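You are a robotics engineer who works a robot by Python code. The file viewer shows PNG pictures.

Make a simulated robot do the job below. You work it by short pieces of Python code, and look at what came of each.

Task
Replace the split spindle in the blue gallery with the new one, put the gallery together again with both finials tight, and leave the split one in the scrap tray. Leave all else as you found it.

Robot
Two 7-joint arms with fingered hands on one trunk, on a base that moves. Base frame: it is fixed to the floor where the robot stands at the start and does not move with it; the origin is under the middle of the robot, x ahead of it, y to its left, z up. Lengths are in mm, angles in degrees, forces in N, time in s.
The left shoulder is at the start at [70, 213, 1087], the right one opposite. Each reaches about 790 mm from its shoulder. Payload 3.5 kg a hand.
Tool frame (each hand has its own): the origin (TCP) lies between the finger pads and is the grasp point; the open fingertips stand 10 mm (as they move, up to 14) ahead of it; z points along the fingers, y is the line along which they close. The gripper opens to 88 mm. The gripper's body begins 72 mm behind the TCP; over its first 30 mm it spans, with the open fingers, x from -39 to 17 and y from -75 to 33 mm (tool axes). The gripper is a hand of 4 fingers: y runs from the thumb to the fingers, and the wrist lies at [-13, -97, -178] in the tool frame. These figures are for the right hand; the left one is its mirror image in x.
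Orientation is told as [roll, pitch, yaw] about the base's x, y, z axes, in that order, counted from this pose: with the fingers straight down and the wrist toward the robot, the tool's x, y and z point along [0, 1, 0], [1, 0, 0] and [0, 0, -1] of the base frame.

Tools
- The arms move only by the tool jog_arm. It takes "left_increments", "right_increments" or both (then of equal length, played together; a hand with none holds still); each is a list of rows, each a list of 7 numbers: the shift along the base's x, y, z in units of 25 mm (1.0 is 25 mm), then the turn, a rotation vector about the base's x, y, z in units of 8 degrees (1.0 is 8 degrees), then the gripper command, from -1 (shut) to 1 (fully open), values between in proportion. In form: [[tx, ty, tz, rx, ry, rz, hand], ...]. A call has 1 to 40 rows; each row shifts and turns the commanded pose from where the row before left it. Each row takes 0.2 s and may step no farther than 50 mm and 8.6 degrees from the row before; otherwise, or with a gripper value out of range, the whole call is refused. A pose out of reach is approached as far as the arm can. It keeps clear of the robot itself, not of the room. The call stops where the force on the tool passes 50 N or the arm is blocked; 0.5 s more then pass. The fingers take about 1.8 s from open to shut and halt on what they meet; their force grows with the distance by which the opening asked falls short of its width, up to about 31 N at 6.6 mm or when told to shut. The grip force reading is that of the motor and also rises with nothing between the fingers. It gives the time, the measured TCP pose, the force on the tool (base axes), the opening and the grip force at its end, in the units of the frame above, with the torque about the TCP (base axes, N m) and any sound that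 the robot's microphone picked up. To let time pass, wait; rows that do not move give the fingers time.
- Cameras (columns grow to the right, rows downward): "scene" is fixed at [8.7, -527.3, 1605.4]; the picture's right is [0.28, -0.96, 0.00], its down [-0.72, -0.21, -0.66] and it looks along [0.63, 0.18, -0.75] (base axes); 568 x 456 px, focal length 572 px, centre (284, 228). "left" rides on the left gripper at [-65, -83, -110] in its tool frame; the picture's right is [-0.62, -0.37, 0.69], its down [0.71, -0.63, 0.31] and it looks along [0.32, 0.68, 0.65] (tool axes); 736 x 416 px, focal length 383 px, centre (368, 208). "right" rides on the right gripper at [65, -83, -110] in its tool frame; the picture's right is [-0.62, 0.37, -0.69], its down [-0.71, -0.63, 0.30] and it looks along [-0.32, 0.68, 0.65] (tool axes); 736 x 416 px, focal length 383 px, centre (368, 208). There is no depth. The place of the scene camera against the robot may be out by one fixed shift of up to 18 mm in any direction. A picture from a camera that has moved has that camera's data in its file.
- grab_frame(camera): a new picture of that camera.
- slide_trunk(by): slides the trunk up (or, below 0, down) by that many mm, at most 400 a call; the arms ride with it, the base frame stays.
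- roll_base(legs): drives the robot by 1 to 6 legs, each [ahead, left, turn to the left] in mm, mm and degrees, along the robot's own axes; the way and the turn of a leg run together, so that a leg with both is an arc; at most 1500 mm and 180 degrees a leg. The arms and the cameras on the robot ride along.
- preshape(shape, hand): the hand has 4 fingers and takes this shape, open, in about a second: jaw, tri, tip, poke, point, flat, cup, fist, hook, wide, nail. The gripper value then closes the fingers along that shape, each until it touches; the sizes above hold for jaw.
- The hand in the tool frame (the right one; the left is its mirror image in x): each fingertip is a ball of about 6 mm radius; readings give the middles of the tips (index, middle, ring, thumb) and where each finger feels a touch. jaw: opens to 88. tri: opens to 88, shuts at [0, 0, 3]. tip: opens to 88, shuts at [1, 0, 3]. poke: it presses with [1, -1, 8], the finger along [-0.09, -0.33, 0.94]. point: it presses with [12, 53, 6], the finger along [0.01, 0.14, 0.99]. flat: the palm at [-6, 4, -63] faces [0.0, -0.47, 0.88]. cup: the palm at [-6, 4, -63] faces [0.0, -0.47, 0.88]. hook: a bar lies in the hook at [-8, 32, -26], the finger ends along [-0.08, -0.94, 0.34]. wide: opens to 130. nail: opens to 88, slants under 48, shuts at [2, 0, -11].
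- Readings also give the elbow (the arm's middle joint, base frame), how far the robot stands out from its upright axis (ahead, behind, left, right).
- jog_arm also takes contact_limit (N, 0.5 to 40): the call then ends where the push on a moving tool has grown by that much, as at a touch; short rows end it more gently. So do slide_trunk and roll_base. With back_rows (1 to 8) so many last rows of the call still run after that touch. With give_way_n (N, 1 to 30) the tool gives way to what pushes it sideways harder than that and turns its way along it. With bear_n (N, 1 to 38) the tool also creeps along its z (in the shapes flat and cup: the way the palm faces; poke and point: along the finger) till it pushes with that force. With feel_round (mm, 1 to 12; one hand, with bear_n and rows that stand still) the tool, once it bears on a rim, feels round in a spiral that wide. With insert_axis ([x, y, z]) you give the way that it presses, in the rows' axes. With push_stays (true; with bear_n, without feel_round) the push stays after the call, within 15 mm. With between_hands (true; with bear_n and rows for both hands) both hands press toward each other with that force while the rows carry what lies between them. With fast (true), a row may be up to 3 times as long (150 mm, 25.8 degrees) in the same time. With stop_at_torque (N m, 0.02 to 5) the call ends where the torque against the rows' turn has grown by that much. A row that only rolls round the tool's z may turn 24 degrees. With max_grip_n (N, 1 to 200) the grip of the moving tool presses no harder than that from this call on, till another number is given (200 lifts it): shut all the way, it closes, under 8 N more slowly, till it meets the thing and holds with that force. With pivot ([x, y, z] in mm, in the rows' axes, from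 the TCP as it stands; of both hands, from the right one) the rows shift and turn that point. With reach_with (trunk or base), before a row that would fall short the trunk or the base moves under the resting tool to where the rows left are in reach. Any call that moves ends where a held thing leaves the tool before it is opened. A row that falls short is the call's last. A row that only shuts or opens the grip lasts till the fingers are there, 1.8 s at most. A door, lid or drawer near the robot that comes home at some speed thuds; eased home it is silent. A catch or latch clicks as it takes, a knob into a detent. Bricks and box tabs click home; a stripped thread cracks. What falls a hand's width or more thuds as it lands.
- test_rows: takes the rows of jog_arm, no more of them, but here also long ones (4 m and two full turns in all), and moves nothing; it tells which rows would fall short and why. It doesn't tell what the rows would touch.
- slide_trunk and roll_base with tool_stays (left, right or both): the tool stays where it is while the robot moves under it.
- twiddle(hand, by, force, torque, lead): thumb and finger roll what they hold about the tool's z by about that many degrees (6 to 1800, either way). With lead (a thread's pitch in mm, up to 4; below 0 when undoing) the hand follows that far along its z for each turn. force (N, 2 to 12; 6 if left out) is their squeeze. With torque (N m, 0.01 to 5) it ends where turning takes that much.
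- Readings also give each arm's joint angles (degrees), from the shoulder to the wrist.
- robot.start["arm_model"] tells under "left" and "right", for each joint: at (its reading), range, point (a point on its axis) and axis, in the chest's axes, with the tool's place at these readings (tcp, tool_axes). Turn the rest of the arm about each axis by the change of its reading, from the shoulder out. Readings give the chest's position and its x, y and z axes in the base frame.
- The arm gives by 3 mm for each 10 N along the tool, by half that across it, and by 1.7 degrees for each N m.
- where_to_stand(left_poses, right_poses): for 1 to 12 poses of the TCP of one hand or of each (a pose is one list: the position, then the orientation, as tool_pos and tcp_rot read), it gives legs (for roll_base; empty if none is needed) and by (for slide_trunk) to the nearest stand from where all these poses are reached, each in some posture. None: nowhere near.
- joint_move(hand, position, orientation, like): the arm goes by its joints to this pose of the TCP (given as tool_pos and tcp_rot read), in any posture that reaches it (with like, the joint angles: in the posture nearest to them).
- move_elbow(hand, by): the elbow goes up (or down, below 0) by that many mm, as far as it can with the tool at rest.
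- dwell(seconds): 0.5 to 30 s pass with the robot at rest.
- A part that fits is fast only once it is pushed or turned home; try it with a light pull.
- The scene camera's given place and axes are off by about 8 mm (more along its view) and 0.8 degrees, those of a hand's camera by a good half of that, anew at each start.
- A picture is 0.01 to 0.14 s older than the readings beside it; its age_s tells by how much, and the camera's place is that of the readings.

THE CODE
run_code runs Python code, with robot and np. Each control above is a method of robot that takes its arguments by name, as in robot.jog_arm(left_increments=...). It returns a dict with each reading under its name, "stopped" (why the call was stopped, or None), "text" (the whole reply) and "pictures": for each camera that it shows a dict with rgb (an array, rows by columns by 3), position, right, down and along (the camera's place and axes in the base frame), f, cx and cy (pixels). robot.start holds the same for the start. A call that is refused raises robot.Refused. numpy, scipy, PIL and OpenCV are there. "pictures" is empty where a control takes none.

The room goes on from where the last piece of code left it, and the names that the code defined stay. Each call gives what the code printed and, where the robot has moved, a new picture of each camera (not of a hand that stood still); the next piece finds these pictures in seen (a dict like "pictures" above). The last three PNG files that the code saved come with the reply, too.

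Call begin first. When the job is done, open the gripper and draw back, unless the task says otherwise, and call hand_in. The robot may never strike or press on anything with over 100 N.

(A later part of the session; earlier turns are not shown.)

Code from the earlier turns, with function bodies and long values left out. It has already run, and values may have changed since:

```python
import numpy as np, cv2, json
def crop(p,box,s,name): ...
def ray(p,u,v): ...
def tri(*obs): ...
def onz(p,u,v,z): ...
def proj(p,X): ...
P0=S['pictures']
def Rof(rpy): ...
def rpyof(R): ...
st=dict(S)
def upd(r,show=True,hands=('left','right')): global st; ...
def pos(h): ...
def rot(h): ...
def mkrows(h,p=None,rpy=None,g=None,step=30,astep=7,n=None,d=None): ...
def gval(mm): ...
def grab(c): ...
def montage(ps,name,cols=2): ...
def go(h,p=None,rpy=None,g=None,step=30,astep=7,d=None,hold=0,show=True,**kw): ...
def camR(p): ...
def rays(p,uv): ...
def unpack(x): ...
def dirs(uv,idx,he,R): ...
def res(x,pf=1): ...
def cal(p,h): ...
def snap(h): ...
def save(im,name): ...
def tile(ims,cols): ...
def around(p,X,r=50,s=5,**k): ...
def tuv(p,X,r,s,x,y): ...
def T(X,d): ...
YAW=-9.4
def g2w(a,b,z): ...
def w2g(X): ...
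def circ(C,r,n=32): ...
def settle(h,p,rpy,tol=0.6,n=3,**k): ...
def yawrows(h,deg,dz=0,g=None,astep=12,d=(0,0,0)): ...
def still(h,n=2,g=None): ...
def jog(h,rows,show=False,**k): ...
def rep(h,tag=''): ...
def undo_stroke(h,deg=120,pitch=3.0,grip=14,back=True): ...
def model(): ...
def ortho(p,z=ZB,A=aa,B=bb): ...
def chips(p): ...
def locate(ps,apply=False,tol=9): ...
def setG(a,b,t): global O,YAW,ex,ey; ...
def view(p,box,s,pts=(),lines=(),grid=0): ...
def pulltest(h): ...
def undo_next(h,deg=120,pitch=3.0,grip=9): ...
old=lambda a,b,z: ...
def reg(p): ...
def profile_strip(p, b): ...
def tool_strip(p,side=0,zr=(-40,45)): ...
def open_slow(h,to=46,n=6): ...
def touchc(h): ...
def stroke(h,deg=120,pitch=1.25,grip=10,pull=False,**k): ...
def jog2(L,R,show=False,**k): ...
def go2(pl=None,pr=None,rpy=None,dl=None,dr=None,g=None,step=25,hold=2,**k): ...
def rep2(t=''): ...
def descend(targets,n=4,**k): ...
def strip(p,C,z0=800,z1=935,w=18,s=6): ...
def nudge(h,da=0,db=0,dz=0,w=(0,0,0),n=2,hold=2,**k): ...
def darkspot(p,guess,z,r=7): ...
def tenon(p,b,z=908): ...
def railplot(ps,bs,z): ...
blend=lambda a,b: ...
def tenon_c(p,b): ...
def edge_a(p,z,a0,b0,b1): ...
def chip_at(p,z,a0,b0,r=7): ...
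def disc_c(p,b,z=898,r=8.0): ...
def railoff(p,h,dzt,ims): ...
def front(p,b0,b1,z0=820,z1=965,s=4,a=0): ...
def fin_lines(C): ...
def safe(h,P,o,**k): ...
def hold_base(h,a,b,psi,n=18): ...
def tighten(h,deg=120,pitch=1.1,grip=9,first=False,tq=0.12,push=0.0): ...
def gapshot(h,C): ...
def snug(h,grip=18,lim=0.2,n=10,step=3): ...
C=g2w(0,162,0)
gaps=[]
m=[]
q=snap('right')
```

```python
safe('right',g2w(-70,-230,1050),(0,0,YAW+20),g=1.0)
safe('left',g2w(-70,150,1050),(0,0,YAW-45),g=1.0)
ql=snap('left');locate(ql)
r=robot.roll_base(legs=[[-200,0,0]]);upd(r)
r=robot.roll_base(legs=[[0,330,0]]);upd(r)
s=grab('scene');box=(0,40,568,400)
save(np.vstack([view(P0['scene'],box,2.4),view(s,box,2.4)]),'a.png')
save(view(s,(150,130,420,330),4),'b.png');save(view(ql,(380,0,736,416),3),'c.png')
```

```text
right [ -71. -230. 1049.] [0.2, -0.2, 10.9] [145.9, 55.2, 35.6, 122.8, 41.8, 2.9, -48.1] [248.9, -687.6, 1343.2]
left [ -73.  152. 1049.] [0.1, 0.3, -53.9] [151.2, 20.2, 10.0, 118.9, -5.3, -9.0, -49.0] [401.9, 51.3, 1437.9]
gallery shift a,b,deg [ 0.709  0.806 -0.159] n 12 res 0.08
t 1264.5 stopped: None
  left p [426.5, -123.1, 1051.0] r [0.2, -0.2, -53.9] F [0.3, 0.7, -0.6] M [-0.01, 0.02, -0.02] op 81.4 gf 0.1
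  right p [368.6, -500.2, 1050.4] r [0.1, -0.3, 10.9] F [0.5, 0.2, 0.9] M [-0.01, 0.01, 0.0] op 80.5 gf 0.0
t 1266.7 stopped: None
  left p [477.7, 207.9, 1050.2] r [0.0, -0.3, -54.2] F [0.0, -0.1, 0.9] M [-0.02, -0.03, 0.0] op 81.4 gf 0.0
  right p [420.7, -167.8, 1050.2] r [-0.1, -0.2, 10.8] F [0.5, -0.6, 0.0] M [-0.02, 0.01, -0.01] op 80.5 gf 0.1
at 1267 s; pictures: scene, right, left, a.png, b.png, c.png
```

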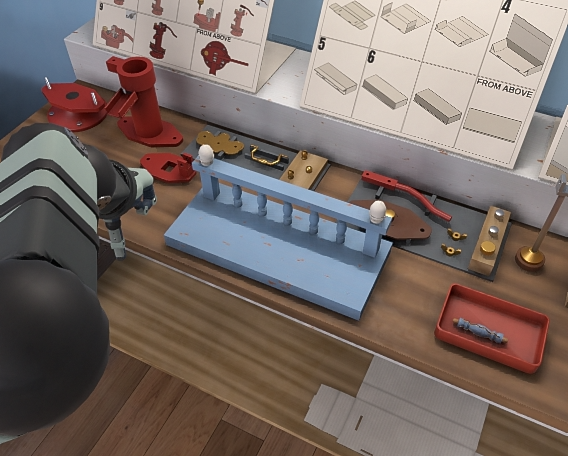

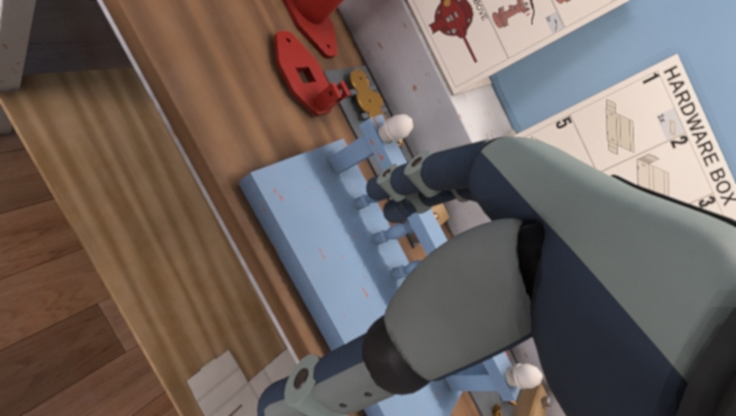

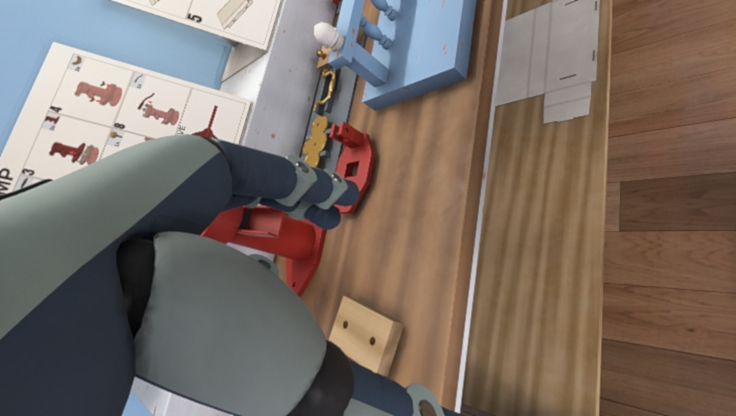

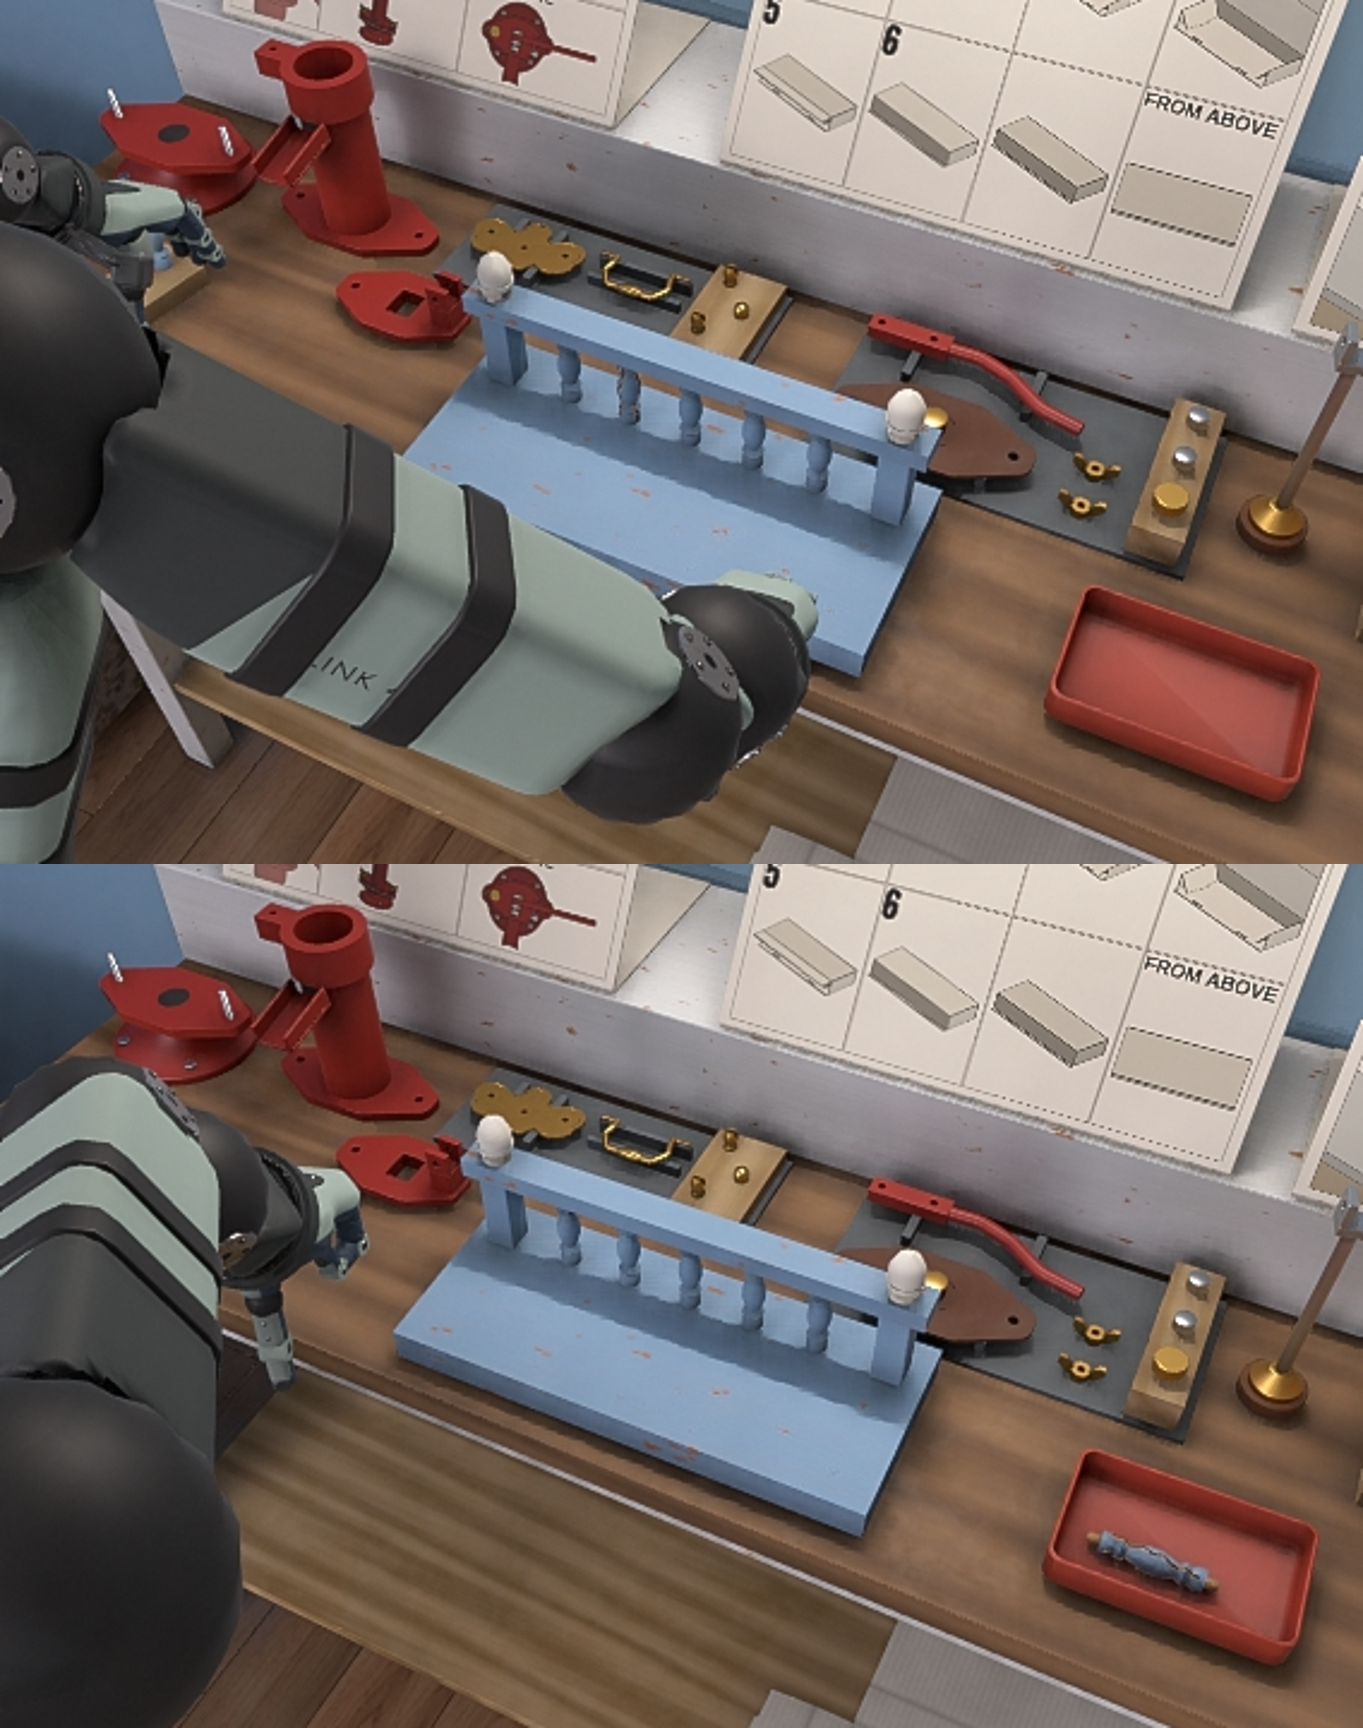

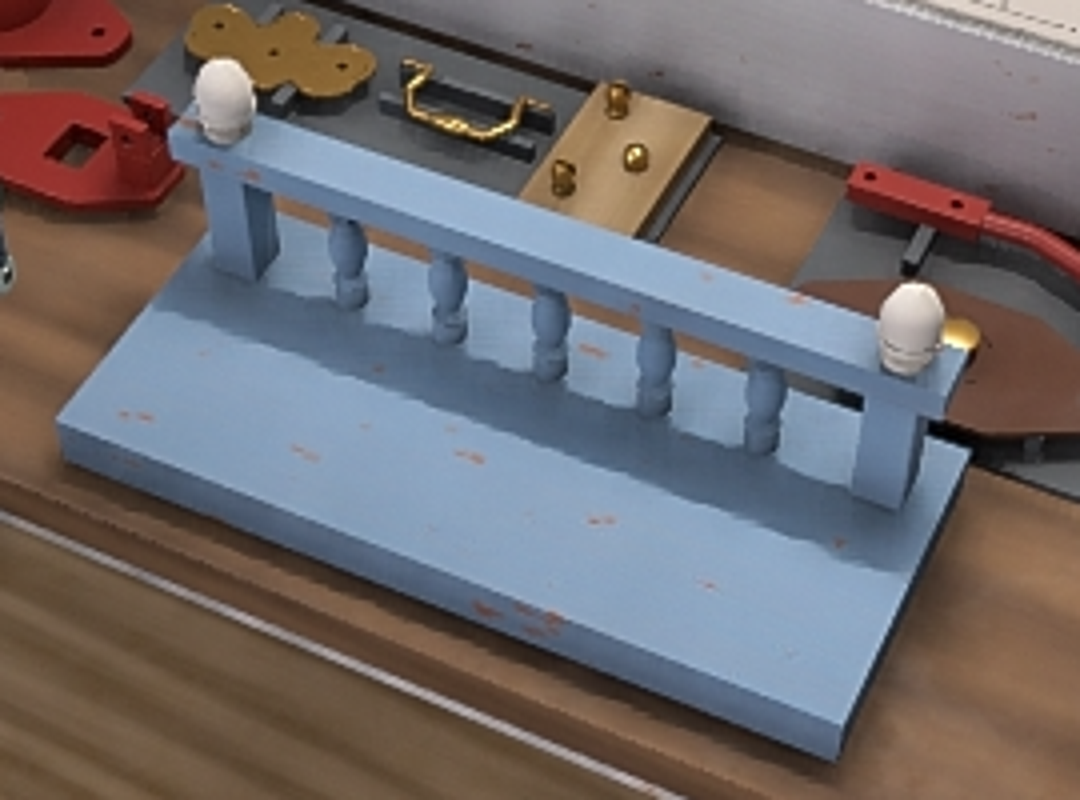

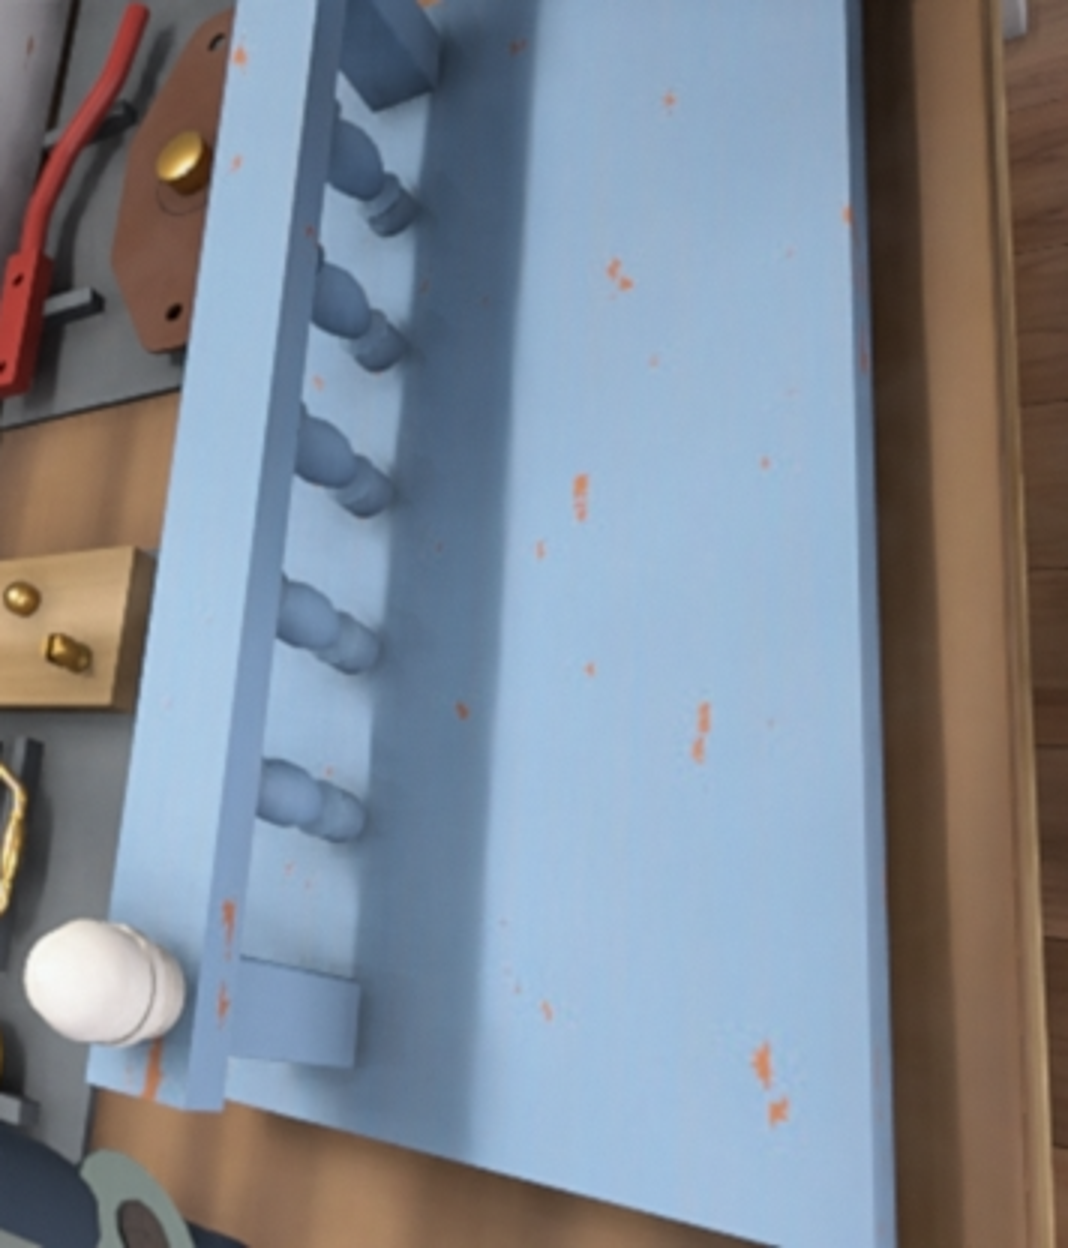

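Request:
hand_in()

```text
Handed in.
```

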